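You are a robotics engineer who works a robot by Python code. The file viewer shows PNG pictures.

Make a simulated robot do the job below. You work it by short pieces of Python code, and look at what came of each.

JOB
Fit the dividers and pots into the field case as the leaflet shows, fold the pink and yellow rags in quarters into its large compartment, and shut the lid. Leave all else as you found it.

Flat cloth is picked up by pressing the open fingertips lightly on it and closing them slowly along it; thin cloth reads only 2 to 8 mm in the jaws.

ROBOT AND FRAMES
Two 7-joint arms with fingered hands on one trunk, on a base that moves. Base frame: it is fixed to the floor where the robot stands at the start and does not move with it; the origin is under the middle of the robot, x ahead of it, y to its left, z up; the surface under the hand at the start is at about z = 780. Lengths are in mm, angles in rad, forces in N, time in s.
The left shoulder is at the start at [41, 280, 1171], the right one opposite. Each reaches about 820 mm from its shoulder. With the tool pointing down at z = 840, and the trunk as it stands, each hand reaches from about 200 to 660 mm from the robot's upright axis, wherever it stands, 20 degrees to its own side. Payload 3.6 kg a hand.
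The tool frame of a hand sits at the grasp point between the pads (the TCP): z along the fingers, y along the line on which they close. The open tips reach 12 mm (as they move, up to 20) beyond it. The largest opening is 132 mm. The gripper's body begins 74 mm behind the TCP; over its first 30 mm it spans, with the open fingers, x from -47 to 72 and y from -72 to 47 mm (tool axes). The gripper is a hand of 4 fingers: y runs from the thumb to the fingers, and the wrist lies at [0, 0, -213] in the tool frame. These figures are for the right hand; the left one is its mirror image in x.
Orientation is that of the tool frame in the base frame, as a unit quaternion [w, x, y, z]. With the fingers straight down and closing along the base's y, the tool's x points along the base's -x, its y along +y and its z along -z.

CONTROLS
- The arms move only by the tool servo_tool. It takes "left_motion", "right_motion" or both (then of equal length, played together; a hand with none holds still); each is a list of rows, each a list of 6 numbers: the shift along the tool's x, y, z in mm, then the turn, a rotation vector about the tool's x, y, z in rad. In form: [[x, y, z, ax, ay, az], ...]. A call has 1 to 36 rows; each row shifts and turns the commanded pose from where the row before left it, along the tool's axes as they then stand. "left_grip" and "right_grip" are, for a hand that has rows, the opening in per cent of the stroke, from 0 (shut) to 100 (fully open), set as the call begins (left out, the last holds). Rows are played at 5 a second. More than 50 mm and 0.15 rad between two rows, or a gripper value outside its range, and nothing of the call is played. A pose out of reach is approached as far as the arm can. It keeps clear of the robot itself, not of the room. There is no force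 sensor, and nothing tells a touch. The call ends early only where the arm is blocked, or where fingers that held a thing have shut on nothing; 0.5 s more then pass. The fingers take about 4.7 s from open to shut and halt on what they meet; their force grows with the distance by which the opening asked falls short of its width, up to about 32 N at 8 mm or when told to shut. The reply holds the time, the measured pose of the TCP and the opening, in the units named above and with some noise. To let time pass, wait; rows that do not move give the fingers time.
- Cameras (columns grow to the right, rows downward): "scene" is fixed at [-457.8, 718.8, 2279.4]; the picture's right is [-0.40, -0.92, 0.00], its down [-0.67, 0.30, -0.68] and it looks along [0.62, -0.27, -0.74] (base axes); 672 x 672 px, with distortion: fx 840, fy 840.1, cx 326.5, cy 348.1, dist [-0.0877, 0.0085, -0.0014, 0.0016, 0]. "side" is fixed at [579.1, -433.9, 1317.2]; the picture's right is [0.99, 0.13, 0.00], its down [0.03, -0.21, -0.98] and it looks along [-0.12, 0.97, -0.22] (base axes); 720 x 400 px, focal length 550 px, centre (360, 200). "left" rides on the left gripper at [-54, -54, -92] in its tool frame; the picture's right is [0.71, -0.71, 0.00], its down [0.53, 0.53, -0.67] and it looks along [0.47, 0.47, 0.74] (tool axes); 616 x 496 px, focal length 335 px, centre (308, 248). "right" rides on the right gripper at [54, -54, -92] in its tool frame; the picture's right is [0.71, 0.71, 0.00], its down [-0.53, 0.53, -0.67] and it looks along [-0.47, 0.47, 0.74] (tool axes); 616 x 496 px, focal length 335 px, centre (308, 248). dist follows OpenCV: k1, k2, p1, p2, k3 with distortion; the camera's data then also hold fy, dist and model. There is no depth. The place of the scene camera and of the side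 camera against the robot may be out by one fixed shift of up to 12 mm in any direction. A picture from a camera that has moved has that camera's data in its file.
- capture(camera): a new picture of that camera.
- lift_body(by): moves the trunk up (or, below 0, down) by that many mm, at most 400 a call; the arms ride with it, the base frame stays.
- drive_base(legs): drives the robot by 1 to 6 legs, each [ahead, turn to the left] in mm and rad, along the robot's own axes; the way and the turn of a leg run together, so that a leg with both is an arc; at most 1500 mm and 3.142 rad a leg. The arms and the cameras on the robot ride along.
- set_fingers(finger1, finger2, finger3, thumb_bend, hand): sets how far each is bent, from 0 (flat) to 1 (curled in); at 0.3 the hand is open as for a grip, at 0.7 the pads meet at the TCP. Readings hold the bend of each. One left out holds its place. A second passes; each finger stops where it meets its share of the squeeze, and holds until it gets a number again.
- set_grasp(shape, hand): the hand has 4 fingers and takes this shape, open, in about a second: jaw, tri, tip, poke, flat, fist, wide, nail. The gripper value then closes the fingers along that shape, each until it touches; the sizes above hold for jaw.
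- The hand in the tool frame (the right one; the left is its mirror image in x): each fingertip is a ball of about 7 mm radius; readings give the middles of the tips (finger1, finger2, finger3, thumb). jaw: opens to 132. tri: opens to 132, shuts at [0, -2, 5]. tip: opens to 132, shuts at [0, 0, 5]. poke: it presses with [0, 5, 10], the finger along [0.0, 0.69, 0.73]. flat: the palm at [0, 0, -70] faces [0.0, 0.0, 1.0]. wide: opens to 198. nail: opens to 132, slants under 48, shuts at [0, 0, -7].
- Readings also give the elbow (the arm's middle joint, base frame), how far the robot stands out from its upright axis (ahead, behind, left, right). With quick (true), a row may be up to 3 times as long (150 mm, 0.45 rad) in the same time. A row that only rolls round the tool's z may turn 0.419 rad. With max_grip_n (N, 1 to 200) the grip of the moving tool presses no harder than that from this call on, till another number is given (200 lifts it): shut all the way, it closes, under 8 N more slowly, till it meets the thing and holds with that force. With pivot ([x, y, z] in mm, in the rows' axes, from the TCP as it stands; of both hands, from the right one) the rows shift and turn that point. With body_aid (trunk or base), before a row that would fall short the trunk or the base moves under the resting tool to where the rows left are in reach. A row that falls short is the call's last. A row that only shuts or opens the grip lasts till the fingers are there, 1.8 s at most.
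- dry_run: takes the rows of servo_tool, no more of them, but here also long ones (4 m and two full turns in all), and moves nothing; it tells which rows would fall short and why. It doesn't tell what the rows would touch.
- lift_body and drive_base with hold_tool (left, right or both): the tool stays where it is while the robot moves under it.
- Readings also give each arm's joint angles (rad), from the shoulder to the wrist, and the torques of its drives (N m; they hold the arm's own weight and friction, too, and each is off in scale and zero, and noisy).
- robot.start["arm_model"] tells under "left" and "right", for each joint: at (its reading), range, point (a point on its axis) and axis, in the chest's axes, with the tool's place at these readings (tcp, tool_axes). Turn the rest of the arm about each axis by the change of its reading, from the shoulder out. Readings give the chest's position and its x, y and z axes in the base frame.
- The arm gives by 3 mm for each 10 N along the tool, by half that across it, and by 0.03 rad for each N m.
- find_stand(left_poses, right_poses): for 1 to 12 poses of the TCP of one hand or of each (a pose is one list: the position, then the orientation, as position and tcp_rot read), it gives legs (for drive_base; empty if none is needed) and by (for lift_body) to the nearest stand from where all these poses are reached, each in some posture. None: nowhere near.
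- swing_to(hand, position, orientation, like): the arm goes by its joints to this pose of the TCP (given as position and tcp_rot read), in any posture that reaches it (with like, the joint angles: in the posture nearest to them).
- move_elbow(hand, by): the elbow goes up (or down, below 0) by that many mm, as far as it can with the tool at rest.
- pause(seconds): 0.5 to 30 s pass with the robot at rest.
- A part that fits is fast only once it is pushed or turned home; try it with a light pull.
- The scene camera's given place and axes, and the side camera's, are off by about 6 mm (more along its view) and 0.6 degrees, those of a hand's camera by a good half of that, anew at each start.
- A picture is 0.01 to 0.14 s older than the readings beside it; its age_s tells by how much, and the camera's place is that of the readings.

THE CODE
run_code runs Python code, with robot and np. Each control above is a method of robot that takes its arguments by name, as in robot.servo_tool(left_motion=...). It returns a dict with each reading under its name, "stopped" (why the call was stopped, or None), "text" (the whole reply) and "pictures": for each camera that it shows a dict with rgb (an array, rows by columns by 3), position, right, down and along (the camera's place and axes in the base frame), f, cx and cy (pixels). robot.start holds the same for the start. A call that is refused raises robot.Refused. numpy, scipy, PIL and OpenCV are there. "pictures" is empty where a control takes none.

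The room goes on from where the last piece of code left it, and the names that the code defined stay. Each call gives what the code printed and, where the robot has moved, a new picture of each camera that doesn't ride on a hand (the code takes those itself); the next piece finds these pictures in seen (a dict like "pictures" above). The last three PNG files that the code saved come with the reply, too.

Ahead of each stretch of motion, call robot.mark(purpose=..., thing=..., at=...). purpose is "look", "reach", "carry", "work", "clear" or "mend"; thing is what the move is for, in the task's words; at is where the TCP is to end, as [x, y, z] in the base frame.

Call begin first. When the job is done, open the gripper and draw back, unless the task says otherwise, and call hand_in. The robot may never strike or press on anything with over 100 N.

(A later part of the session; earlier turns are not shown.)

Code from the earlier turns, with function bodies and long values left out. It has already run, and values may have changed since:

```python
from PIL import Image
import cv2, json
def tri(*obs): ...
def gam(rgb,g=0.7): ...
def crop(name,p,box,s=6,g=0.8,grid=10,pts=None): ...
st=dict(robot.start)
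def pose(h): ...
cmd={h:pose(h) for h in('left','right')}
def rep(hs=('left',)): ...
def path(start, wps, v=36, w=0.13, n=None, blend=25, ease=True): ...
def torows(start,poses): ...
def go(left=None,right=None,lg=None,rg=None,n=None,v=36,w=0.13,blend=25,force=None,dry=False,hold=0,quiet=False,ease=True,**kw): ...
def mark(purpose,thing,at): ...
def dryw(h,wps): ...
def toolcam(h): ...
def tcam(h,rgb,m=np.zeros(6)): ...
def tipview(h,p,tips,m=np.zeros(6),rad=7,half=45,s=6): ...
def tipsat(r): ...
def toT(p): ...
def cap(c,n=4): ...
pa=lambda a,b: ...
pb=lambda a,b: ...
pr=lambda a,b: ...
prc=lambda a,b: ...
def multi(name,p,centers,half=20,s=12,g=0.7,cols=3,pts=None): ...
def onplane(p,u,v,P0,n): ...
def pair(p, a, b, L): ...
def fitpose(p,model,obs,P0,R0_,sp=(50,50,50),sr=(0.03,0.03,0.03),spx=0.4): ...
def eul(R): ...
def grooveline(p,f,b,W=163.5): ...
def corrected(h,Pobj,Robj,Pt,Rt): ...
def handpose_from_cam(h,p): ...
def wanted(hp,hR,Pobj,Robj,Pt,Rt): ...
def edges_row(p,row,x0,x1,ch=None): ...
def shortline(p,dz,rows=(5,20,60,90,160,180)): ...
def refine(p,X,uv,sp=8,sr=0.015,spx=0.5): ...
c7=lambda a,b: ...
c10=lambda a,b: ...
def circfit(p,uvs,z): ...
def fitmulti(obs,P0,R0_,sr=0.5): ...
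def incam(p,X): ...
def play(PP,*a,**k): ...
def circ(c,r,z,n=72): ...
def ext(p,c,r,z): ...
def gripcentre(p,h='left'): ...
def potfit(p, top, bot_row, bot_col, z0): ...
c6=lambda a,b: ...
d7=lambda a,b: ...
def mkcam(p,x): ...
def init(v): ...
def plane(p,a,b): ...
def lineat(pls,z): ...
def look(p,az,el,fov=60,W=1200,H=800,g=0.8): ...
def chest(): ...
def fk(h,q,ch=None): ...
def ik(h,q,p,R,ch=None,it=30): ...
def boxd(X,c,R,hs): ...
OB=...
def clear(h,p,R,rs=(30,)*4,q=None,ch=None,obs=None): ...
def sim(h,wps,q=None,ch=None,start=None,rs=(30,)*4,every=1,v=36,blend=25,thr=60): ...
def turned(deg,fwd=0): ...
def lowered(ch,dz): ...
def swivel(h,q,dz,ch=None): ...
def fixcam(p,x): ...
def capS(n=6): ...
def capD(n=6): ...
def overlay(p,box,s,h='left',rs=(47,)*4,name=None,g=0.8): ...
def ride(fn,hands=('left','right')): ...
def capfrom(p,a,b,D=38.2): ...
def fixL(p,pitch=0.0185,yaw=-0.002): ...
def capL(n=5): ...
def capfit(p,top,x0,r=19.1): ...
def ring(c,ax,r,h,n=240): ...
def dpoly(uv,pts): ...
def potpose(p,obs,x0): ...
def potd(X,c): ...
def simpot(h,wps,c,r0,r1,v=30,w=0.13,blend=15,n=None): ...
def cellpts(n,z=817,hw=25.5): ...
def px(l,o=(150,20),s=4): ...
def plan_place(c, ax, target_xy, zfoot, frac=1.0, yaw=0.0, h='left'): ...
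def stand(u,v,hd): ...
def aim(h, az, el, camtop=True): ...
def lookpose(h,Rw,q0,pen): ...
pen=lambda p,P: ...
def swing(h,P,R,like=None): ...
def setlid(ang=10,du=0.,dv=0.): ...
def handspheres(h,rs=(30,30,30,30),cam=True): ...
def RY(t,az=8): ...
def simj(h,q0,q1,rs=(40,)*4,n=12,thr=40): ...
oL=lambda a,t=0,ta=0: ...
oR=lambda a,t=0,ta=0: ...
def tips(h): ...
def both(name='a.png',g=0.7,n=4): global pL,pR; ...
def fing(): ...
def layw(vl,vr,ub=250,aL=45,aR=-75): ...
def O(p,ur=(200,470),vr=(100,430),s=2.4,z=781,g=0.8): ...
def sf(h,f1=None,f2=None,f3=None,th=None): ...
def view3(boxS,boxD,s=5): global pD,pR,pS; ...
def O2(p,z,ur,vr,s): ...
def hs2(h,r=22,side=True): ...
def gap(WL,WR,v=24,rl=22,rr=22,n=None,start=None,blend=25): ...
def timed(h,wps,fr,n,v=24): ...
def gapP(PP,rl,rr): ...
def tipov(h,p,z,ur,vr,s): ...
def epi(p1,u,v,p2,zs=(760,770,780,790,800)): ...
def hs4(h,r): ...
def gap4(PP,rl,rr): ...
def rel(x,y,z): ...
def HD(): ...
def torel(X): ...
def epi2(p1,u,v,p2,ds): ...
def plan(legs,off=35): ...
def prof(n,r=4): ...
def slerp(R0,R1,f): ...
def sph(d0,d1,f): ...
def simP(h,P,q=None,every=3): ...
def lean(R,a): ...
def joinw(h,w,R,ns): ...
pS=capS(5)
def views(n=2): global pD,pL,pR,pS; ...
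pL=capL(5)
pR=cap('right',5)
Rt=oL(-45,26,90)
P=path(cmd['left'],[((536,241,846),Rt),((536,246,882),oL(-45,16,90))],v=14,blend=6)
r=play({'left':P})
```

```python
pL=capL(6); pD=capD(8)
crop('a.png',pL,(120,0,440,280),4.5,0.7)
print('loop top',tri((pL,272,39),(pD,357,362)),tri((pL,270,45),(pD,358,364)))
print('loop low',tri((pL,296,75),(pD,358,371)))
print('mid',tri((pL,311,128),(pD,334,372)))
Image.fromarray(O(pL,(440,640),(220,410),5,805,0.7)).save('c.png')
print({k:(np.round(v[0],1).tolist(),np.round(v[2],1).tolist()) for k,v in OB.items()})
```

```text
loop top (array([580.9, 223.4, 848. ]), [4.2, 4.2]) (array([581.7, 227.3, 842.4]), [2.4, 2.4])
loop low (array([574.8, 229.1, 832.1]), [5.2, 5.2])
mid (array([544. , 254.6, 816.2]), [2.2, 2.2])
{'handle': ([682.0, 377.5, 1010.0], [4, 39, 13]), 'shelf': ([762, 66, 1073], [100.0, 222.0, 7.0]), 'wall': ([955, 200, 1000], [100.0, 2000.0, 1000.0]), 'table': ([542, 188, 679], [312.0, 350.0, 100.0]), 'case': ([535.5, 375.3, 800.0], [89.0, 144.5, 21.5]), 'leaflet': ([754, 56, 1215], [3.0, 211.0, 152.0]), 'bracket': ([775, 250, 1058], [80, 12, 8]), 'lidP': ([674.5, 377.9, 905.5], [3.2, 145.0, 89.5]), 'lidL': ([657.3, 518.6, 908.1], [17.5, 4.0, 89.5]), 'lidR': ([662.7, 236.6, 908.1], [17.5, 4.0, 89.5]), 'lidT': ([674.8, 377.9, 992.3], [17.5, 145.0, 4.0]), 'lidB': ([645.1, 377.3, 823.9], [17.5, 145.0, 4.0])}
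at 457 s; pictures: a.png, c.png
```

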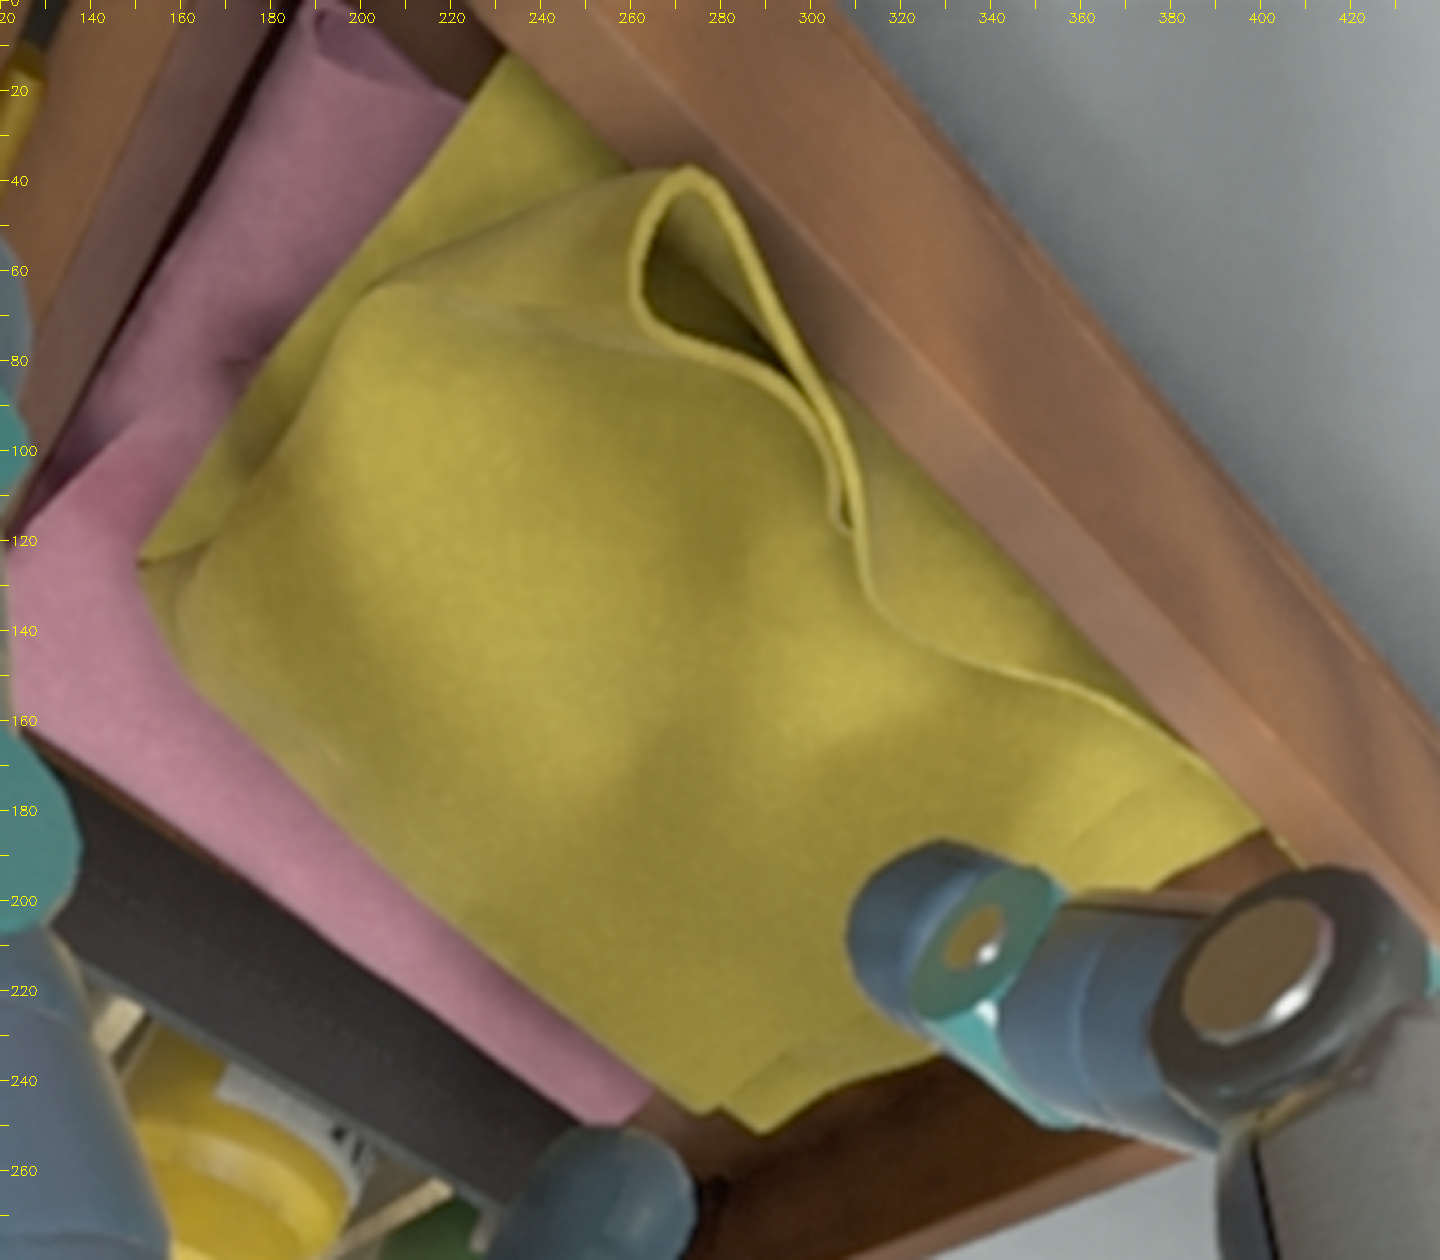

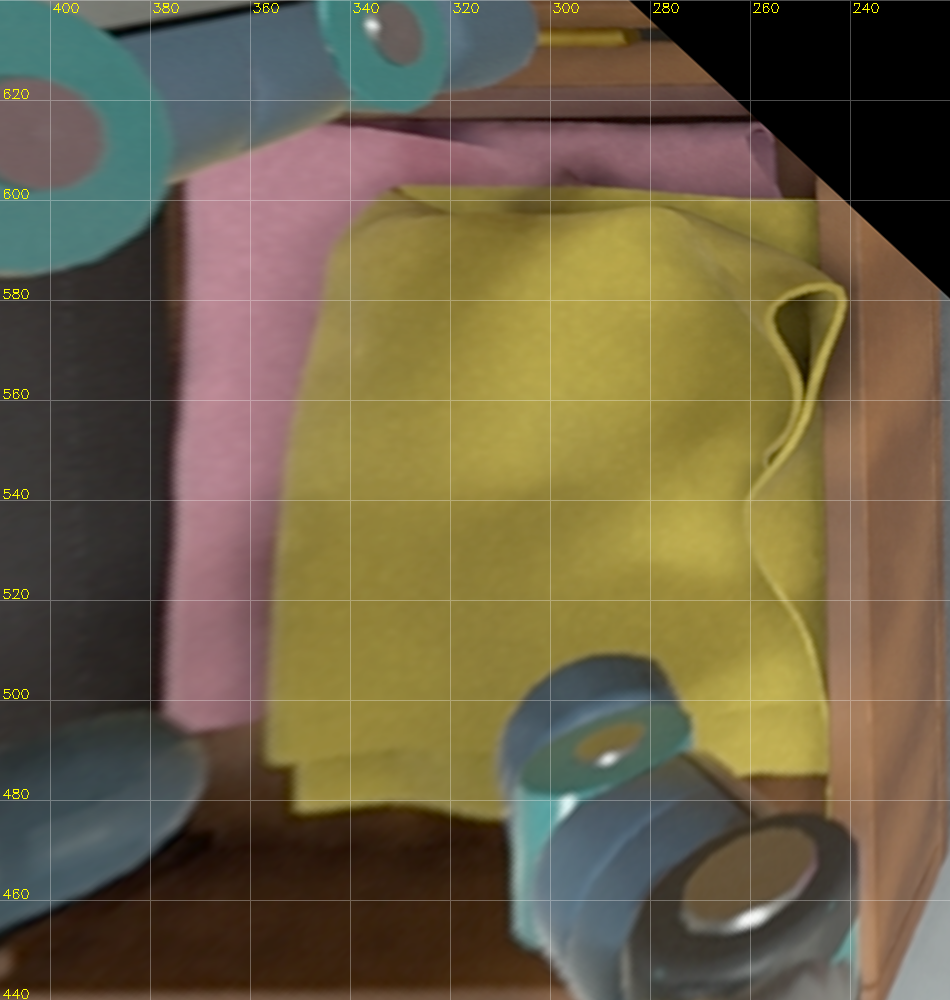

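```python
Rp=oL(-45,18,0)
mark('work','yellow rag, tuck its corner off the rim',(580,296,818))
P=path(cmd['left'],[((562,276,868),Rp)],n=6)
ql=simP('left',P,every=5)
simP('left',path(P[-1],[((578,280,845),Rp),((580,280,817),Rp),((580,297,817),Rp)],v=15),ql,every=2)
r=play({'left':P},lg=12); fing(); print(st['left_shape'],st['left_bend'])
views(3)
```

```text
l 0 [539. 249. 881.] elb [ 332.  395. 1151.] [1.54, 0.19, -1.5, 1.01, -1.7, 1.52, -0.66] e0.000 {'case': (45, 'hand27')}
l 5 [562. 276. 868.] elb [ 314.  489. 1142.] [1.43, 0.47, -1.48, 1.38, -1.91, 1.16, -0.51] e0.000 {'case': (32, 'hand18')}
l 0 [566. 277. 862.] elb [ 314.  486. 1138.] [1.42, 0.46, -1.48, 1.34, -1.91, 1.15, -0.53] e0.000 {'case': (26, 'hand18'), 'lidR': (47, 'hand49')}
l 2 [577. 280. 836.] elb [ 315.  475. 1122.] [1.39, 0.41, -1.49, 1.24, -1.92, 1.1, -0.58] e0.000 {'table': (43, 'hand18'), 'case': (1, 'hand18'), 'lidP': (49, 'hand6'), 'lidR': (32, 'hand49'), 'lidB': (31, 'hand51')}
l 4 [580. 290. 817.] elb [ 312.  476. 1111.] [1.36, 0.4, -1.51, 1.2, -1.93, 1.06, -0.61] e0.000 {'table': (24, 'hand18'), 'case': (-19, 'hand18'), 'lidP': (43, 'hand6'), 'lidR': (24, 'hand49'), 'lidB': (23, 'hand5')}
l 5 [580. 297. 817.] elb [ 311.  481. 1112.] [1.35, 0.42, -1.51, 1.21, -1.93, 1.06, -0.62] e0.000 {'table': (24, 'hand18'), 'case': (-19, 'hand18'), 'lidP': (42, 'hand6'), 'lidR': (24, 'hand49'), 'lidB': (23, 'hand5')}
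left T [561.4 276.  867.5] az -46.3 z [0.305, -0.001, -0.952] w 21.9 err [-0.6  0.  -0.5] 0.005 j [1.43, 0.47, -1.47, 1.38, -1.91, 1.16, -0.51] elb [ 313.7  490.4 1143. ]
t 458.9 stopped None
left [[-25.1, -0.5, 5.3], [-0.6, 13.4, 5.1], [23.9, 0.5, 5.7], [-0.3, -15.6, 5.1]] [14.2, 3.6, 4.5, 0.2, -0.1, -0.2, 0.0]
right [[43.0, 0.0, 4.4], [0.3, 43.5, 4.9], [-43.3, -0.7, 4.9], [0.0, -42.6, 5.0]] [8.4, 2.0, 4.0, 1.3, -0.2, 0.0, 0.2]
jaw [0.59, 0.65, 0.59, 0.65]
at 459 s; pictures: scene, side, a.png, b.png
```

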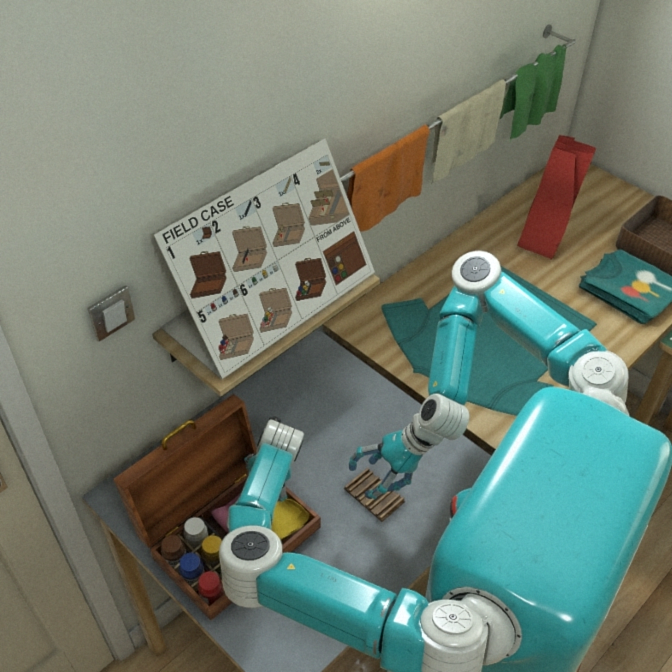

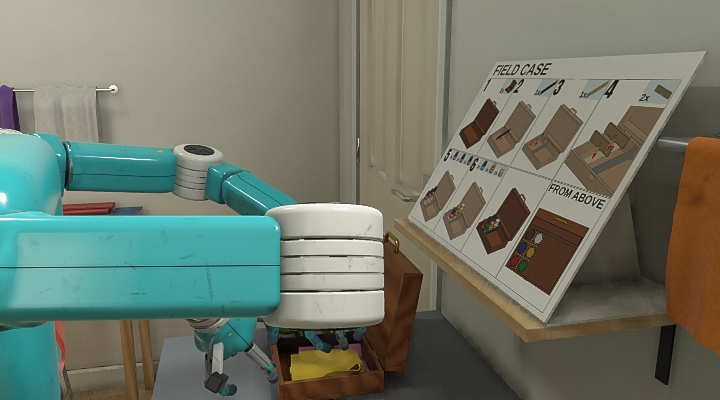

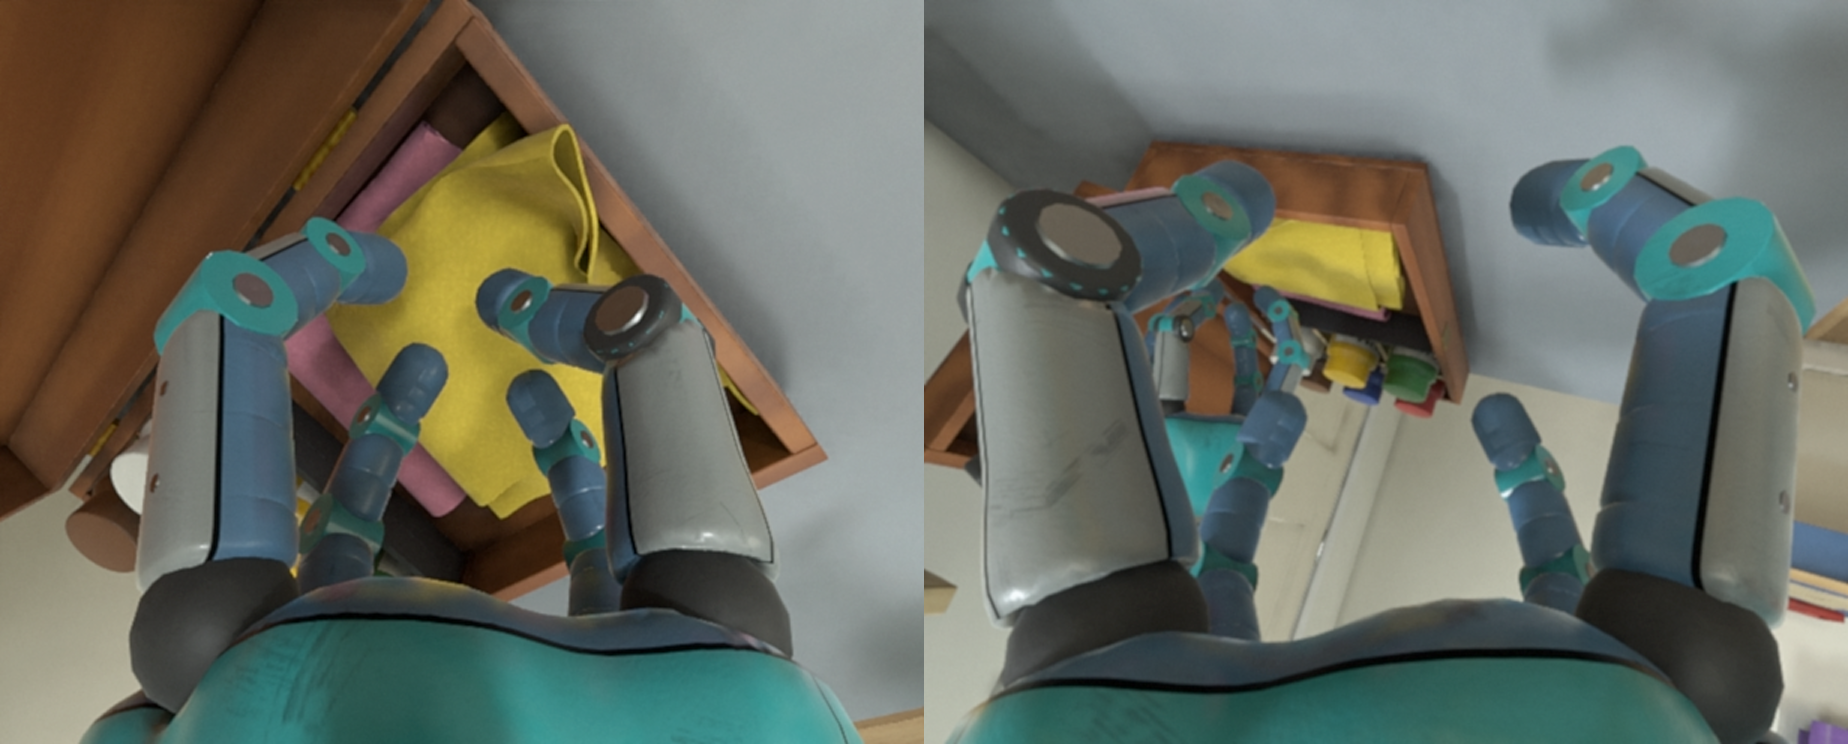

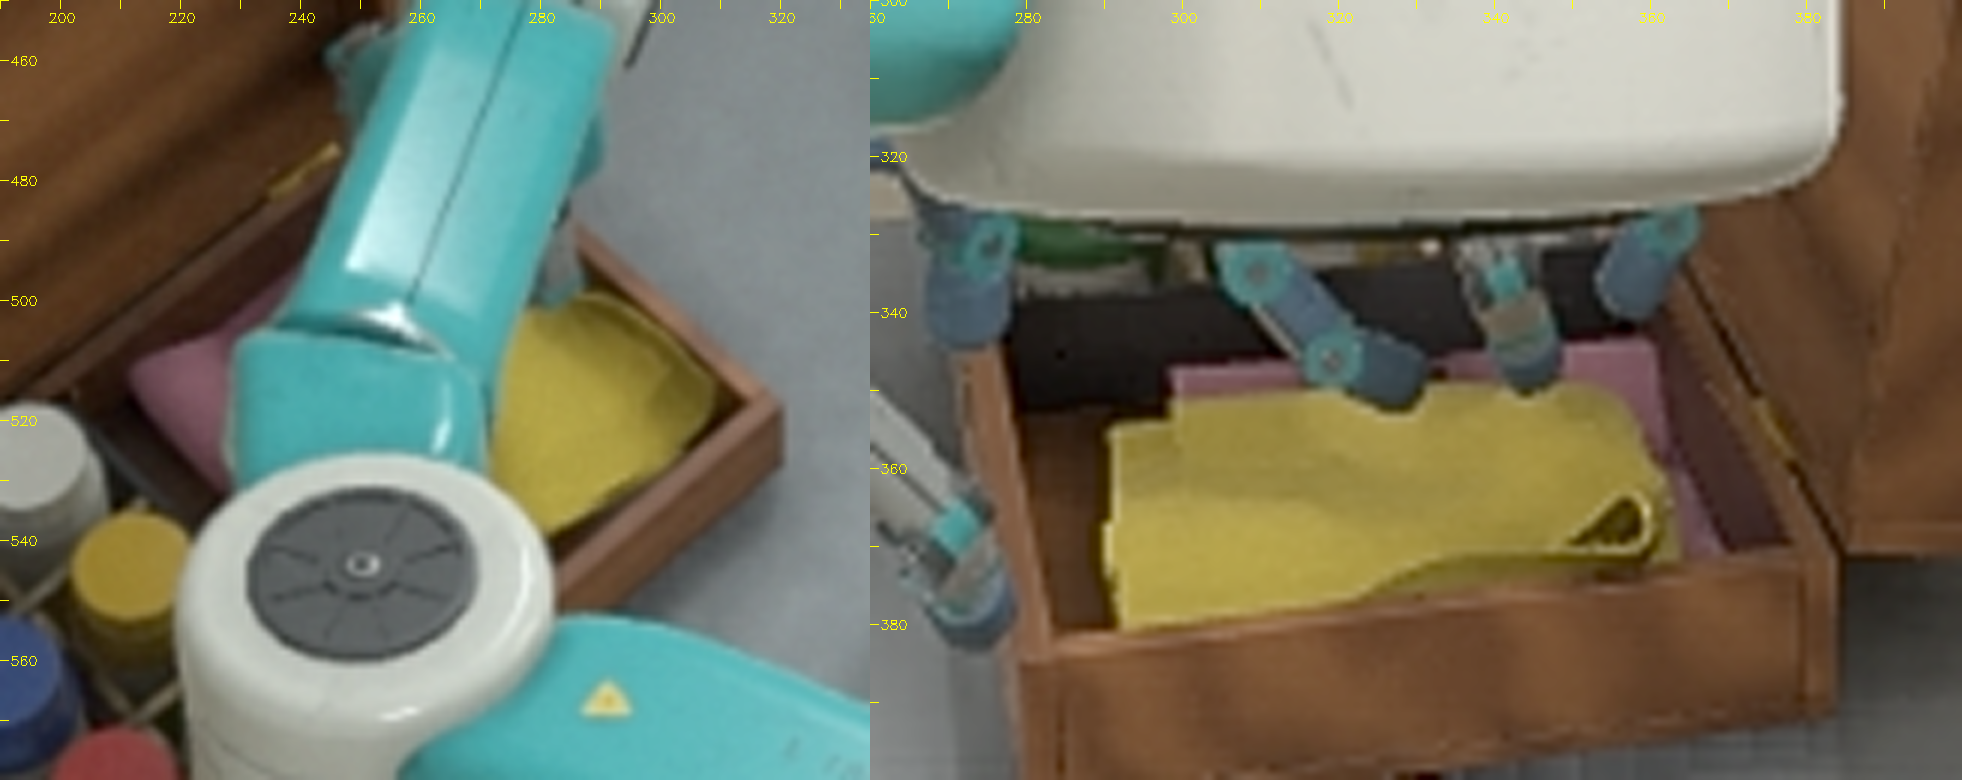

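```python
pts=[(569,275,858),(576,275,845),(580,277,832),(580,281,823),(580,287,818.5),(580,293,818),(580,297,818)]
r=play({'left':[(np.array(p,float),Rp) for p in pts]}); print(tips('left').round(1)); fing()
views(3)
```

```text
left T [579.3 297.4 817.3] az -46.3 z [0.305, 0.001, -0.952] w 16.0 err [-0.7  0.4 -0.7] 0.004 j [1.35, 0.42, -1.5, 1.22, -1.93, 1.06, -0.62] elb [ 310.7  482.7 1113. ]
t 460.8 stopped None
[[595.3 297.3 817.1]
 [581.4 310.8 812.6]
 [567.5 297.9 808.6]
 [580.8 283.1 812.5]]
left [[-15.2, -0.1, 5.1], [-0.6, 13.4, 5.1], [13.9, 0.5, 4.7], [0.0, -14.3, 5.0]] [15.0, 4.3, 4.1, 0.7, -0.1, -0.0, 0.1]
right [[43.0, 0.0, 4.4], [0.3, 43.5, 4.9], [-43.3, -0.7, 4.9], [0.0, -42.6, 5.0]] [8.4, 2.2, 3.9, 1.4, -0.2, 0.1, 0.1]
at 461 s; pictures: scene, side, a.png, b.png
```

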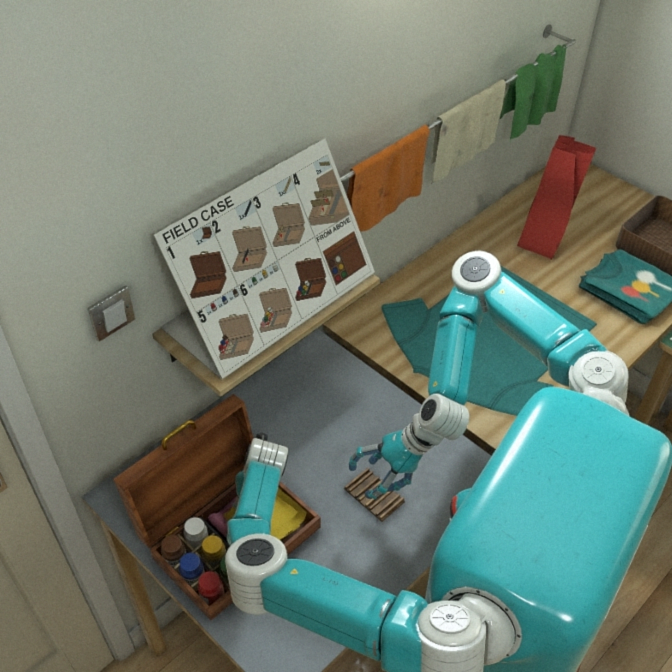

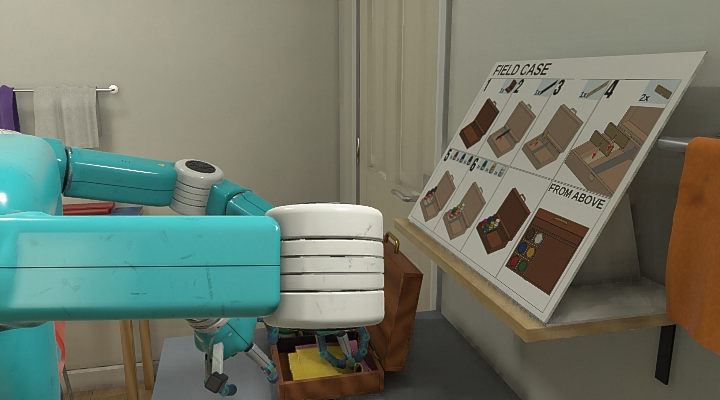

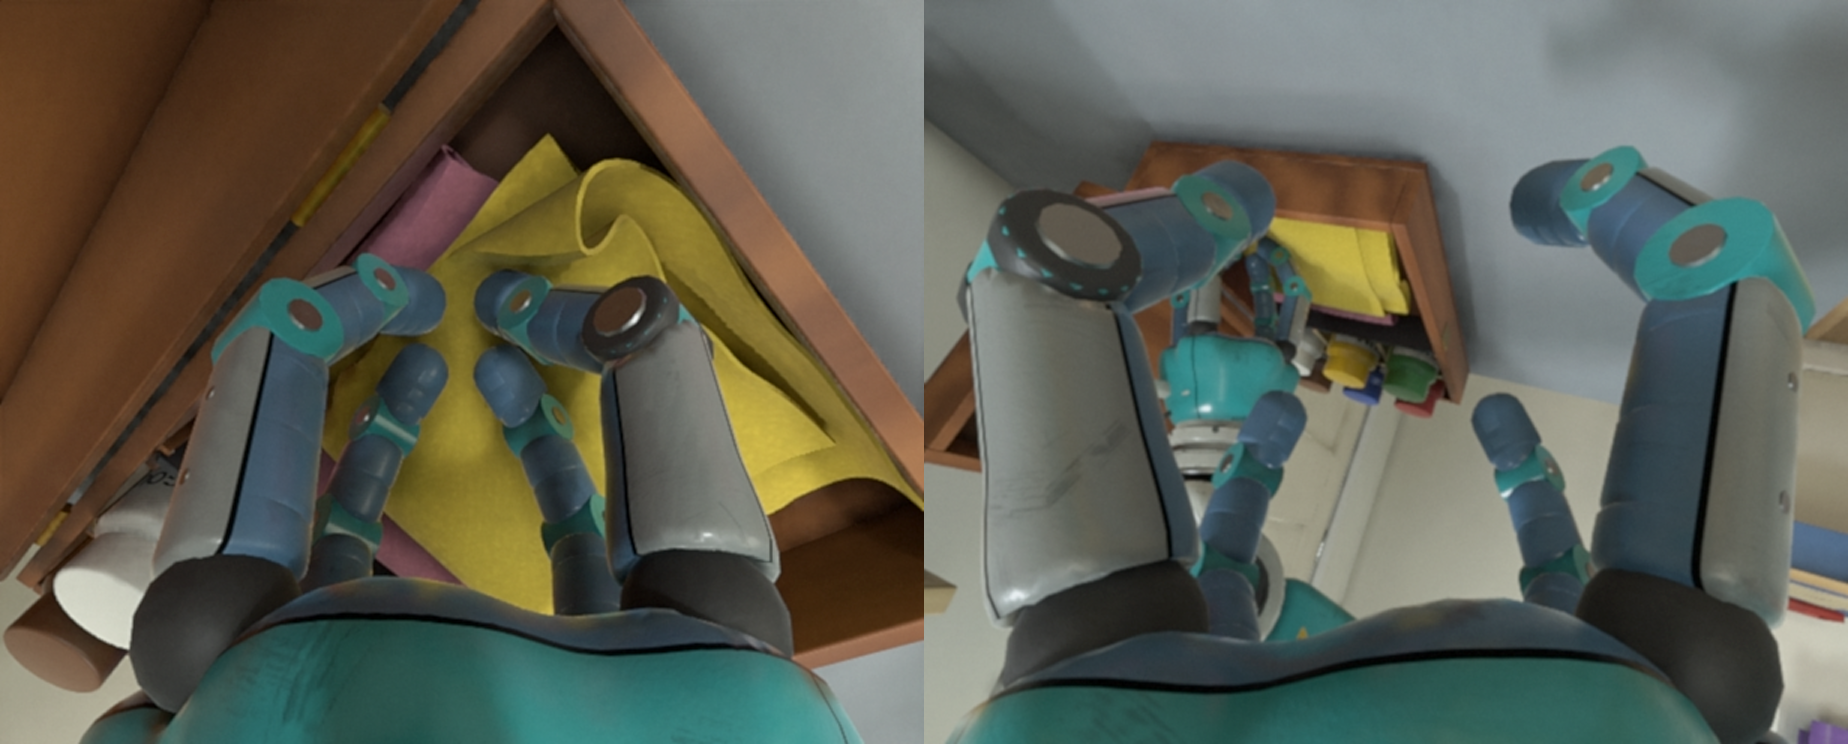

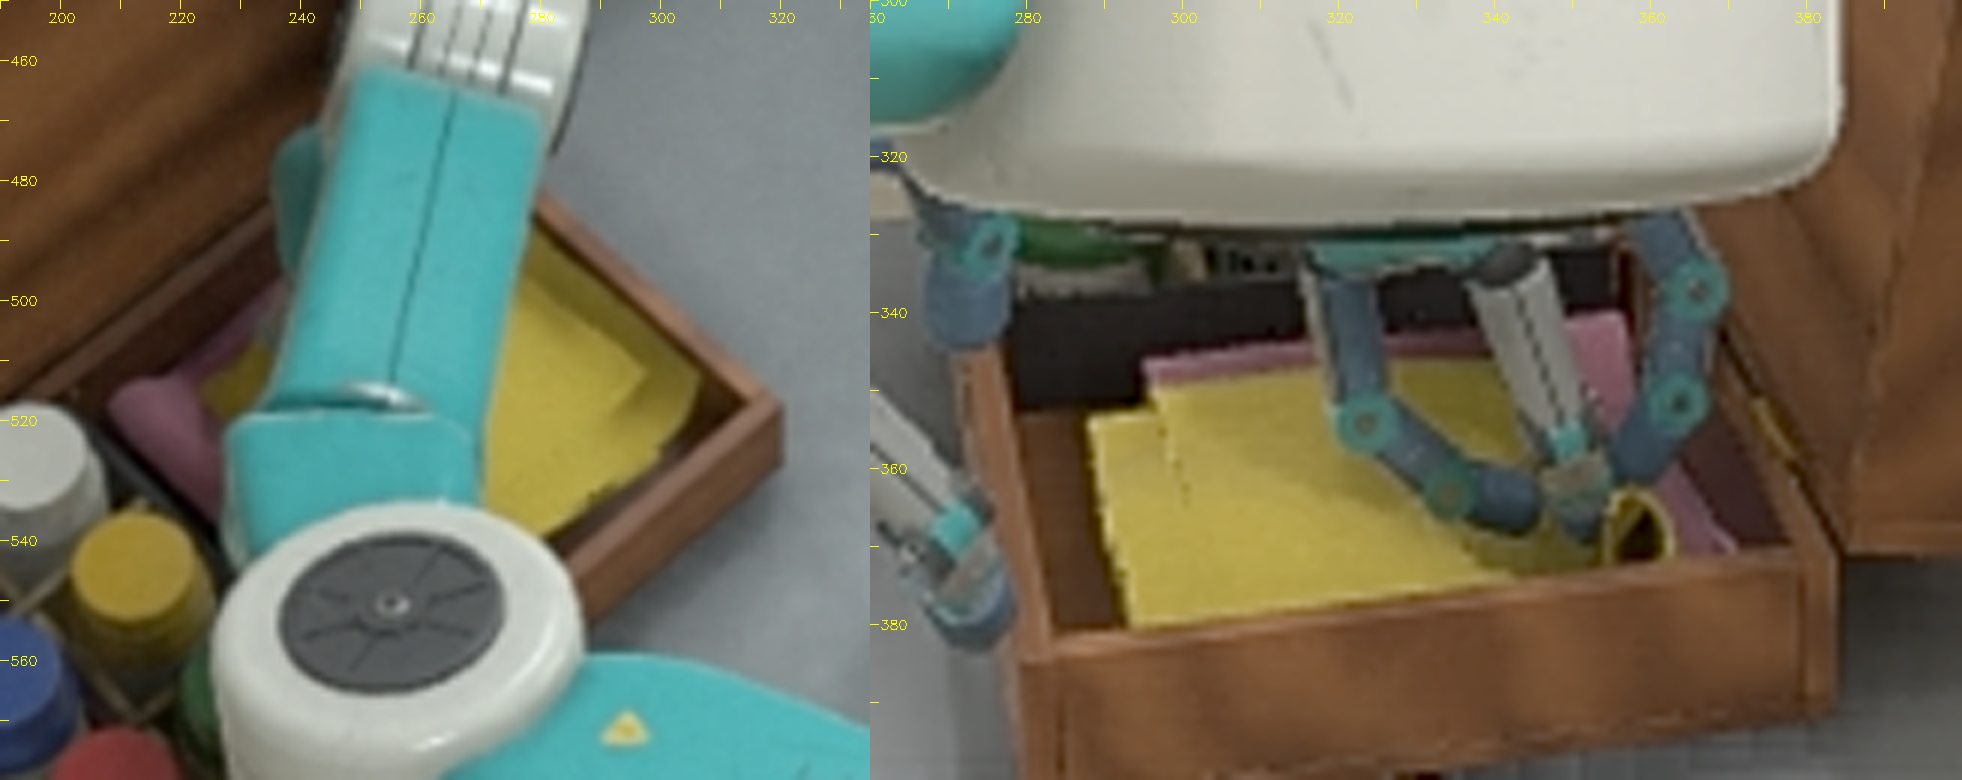

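```python
Rh=oL(1.1,28,1.1)
mark('reach','the lid, by its handle',(683,378,1019))
wl=[((578,298,846),Rp),((575,335,935),oL(-18,24,0))]
P=path(cmd['left'],wl,v=26,blend=12)
simP('left',P,every=2)
r=play({'left':P},lg=20)
views(4)
Image.fromarray(O(pL,(420,650),(210,540),4,812,0.75)).save('c.png')
```

```text
l 0 [579. 297. 830.] elb [ 311.  486. 1119.] [1.37, 0.44, -1.49, 1.24, -1.92, 1.08, -0.61] e0.000 {'table': (37, 'hand18'), 'case': (-5, 'hand18'), 'lidP': (46, 'hand6'), 'lidR': (27, 'hand49'), 'lidB': (27, 'hand51')}
l 2 [577. 311. 877.] elb [ 305.  512. 1144.] [1.41, 0.54, -1.45, 1.38, -1.93, 1.13, -0.42] e0.000 {'case': (42, 'hand18'), 'lidR': (38, 'hand49'), 'lidT': (34, 'hand49')}
l 4 [575. 330. 923.] elb [ 294.  538. 1165.] [1.44, 0.65, -1.39, 1.5, -1.94, 1.18, -0.16] e0.000 {'shelf': (36, 'hand49')}
l 5 [575. 335. 935.] elb [ 291.  543. 1169.] [1.45, 0.67, -1.37, 1.53, -1.94, 1.19, -0.09] e0.000 {'shelf': (37, 'hand49')}
left T [573.7 335.6 934.3] az -19.0 z [0.406, -0.001, -0.914] w 26.4 err [-1.3  0.6 -0.7] 0.009 j [1.44, 0.68, -1.37, 1.54, -1.95, 1.2, -0.08] elb [ 289.9  544.9 1170.1]
t 462.3 stopped None
at 462 s; pictures: scene, side, a.png, b.png, c.png
```

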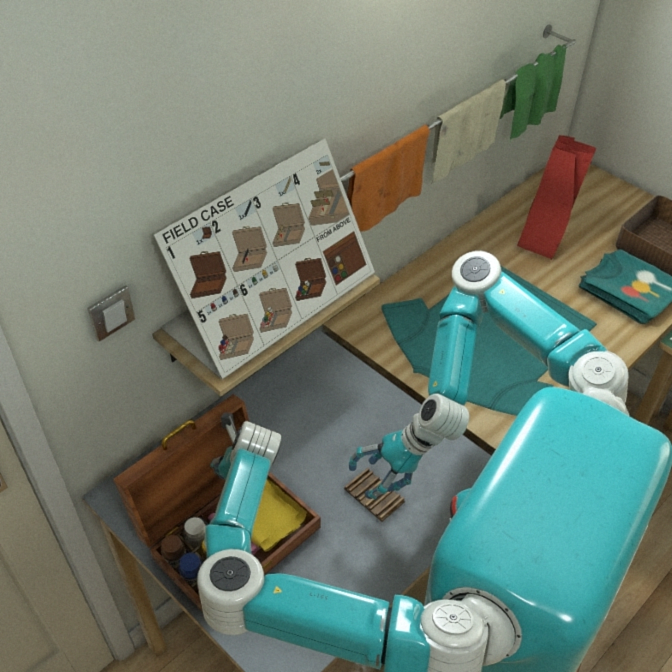

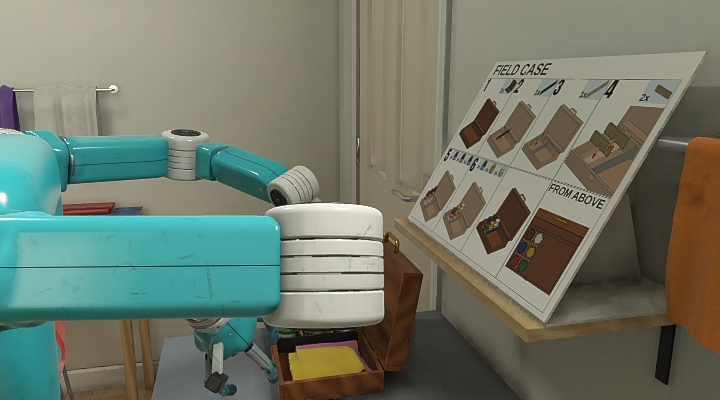

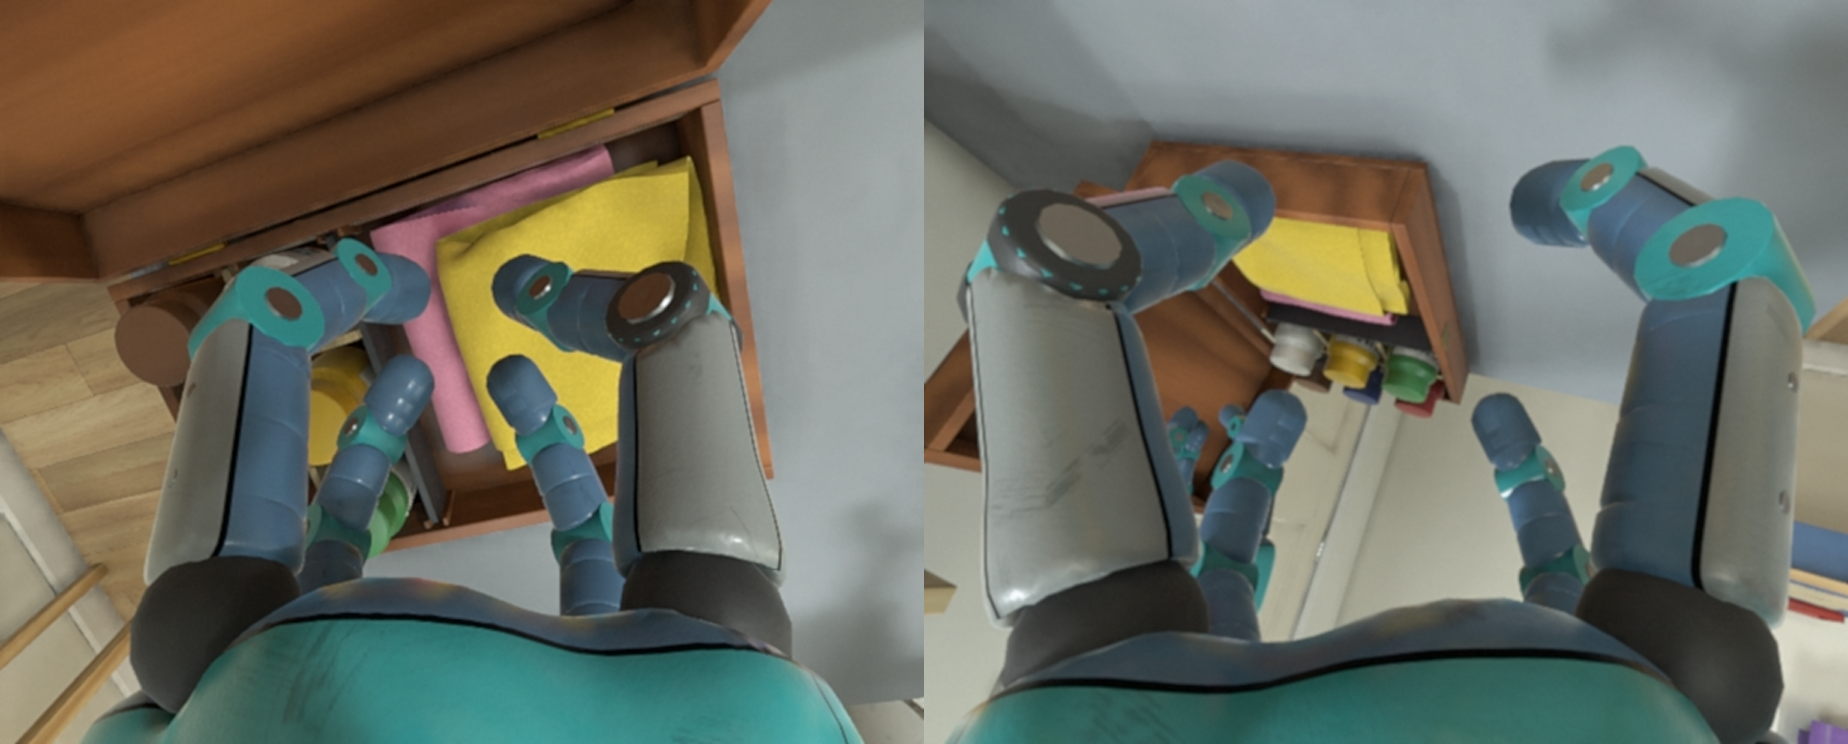

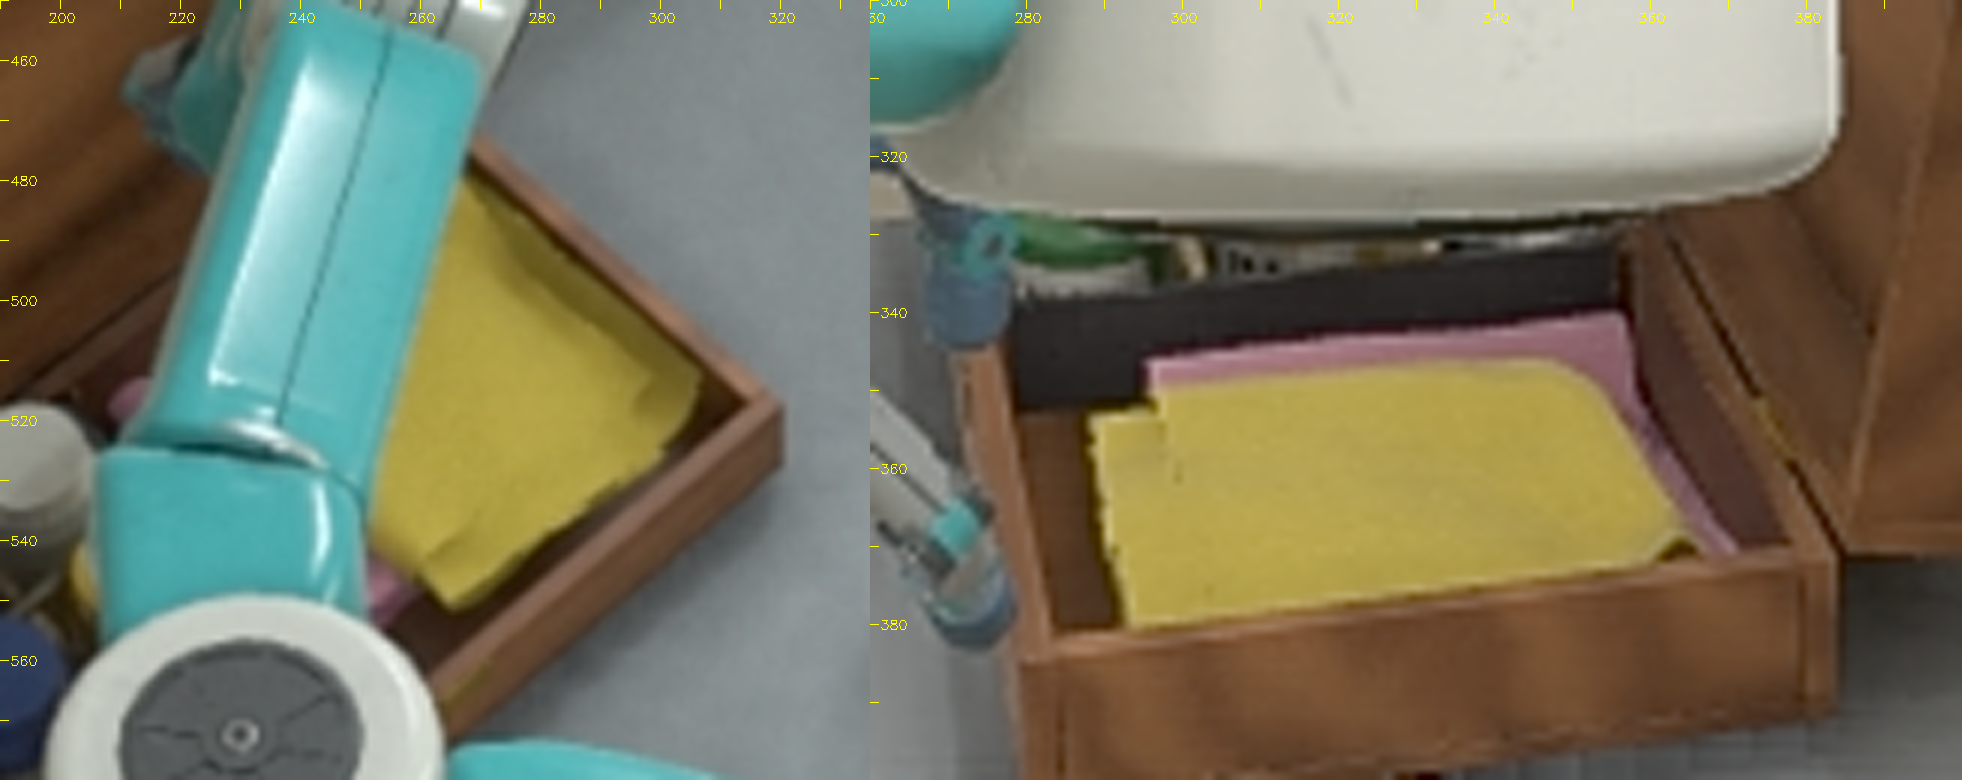

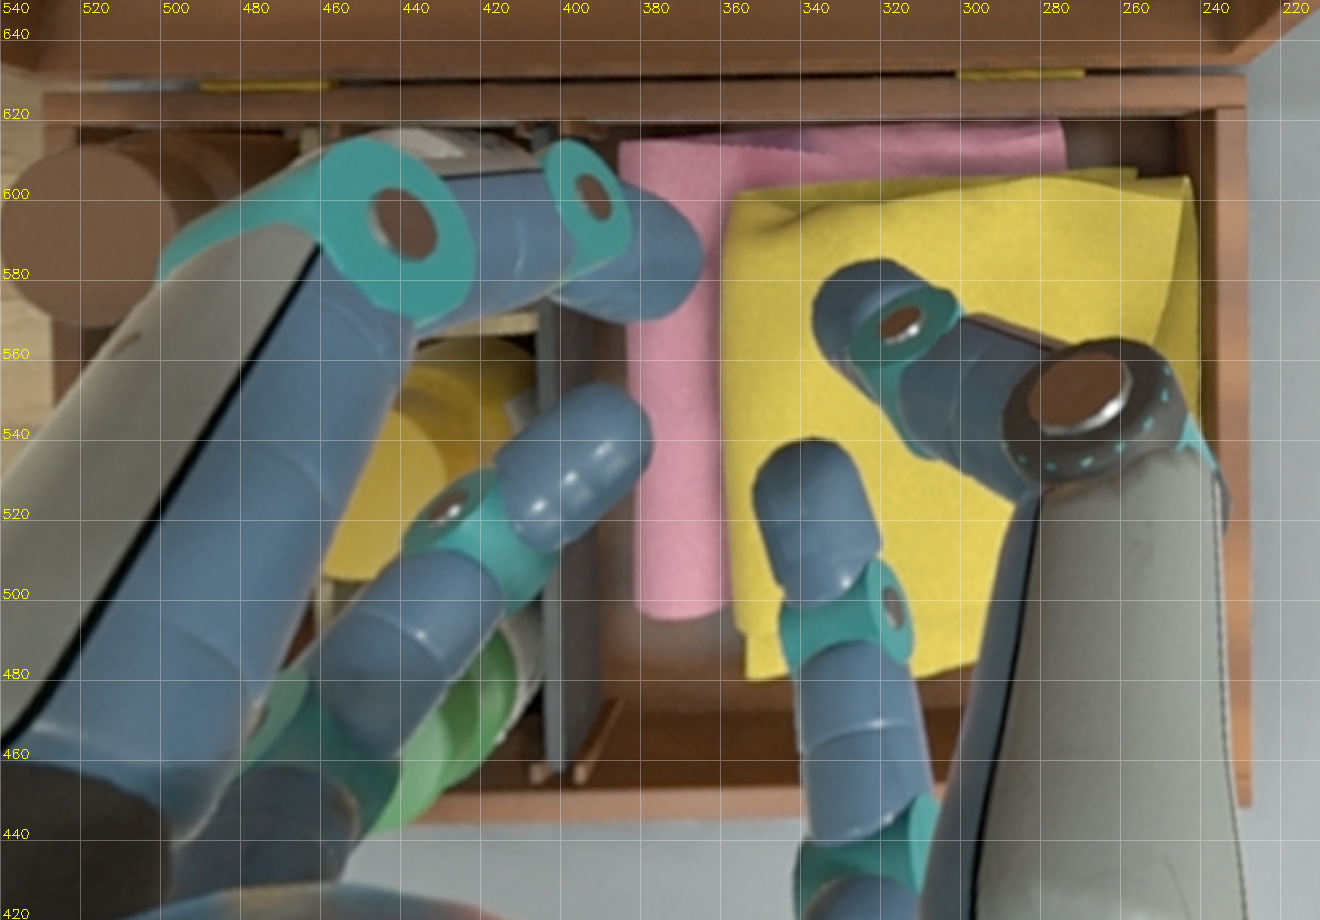

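```python
zt=Rh[:,2]; bar=np.array([683,378,1019.])
wl=[((600,368,1025),Rh),(bar-50*zt,Rh)]
P=path(cmd['left'],wl,v=30,blend=20)
simP('left',P,every=1)
r=robot.dry_run(left_motion=torows(cmd['left'],P)); print(r['text'])
if 'every row is in reach' in r['text']:
    pL1=pL
    r=play({'left':P})
    pL=capL(5); pS=capS(5); pD=capD(5); pR=cap('right',3)
    Image.fromarray(cv2.resize(gam(pL['rgb'],0.8),None,fx=2.5,fy=2.5,interpolation=cv2.INTER_CUBIC)).save('a.png')
    a=crop(None,pS,(130,380,240,480),8,0.8); b=crop(None,pD,(340,180,440,280),8,0.7)
    Image.fromarray(np.hstack([a,b])).save('b.png')
```

```text
l 0 [579. 340. 948.] elb [ 290.  546. 1174.] [1.45, 0.69, -1.35, 1.53, -1.94, 1.2, -0.06] e0.000 {'shelf': (38, 'hand49'), 'lidT': (47, 'hand6')}
l 1 [586. 349. 974.] elb [ 287.  551. 1185.] [1.48, 0.71, -1.32, 1.52, -1.91, 1.22, -0.0] e0.000 {'shelf': (48, 'hand49'), 'lidT': (48, 'hand6')}
l 2 [593. 359. 999.] elb [ 284.  555. 1195.] [1.5, 0.74, -1.29, 1.51, -1.89, 1.25, 0.05] e0.000 {'lidT': (47, 'hand51')}
l 3 [ 603.  367. 1023.] elb [ 284.  554. 1205.] [1.53, 0.74, -1.26, 1.47, -1.88, 1.26, 0.1] e0.000 {'lidT': (46, 'hand27')}
l 4 [ 624.  372. 1040.] elb [ 291.  541. 1211.] [1.56, 0.71, -1.25, 1.35, -1.84, 1.27, 0.01] e0.000 {'handle': (44, 'hand27'), 'shelf': (49, 'hand33'), 'lidT': (41, 'hand27')}
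l 5 [ 648.  376. 1056.] elb [ 301.  522. 1217.] [1.6, 0.65, -1.24, 1.19, -1.8, 1.27, -0.09] e0.000 {'handle': (32, 'hand27'), 'lidT': (44, 'hand18')}
l 6 [ 660.  378. 1063.] elb [ 306.  511. 1220.] [1.62, 0.61, -1.23, 1.09, -1.79, 1.27, -0.15] e0.000 {'handle': (33, 'hand18')}
every row is in reach
left fingertips at the last pose, as now bent (base frame): [[497.0, 599.0, 1065.0], [474.0, 590.0, 1052.0], [485.0, 565.0, 1052.0], [508.0, 573.0, 1065.0]]
left T [ 658.4  378.4 1062.6] az 1.5 z [0.467, 0.008, -0.884] w 26.4 err [-1.1  0.9 -0.5] 0.007 j [1.61, 0.62, -1.22, 1.1, -1.79, 1.28, -0.14] elb [ 304.9  512.8 1220. ]
t 464.2 stopped None
at 464 s; pictures: scene, side, a.png, b.png
```

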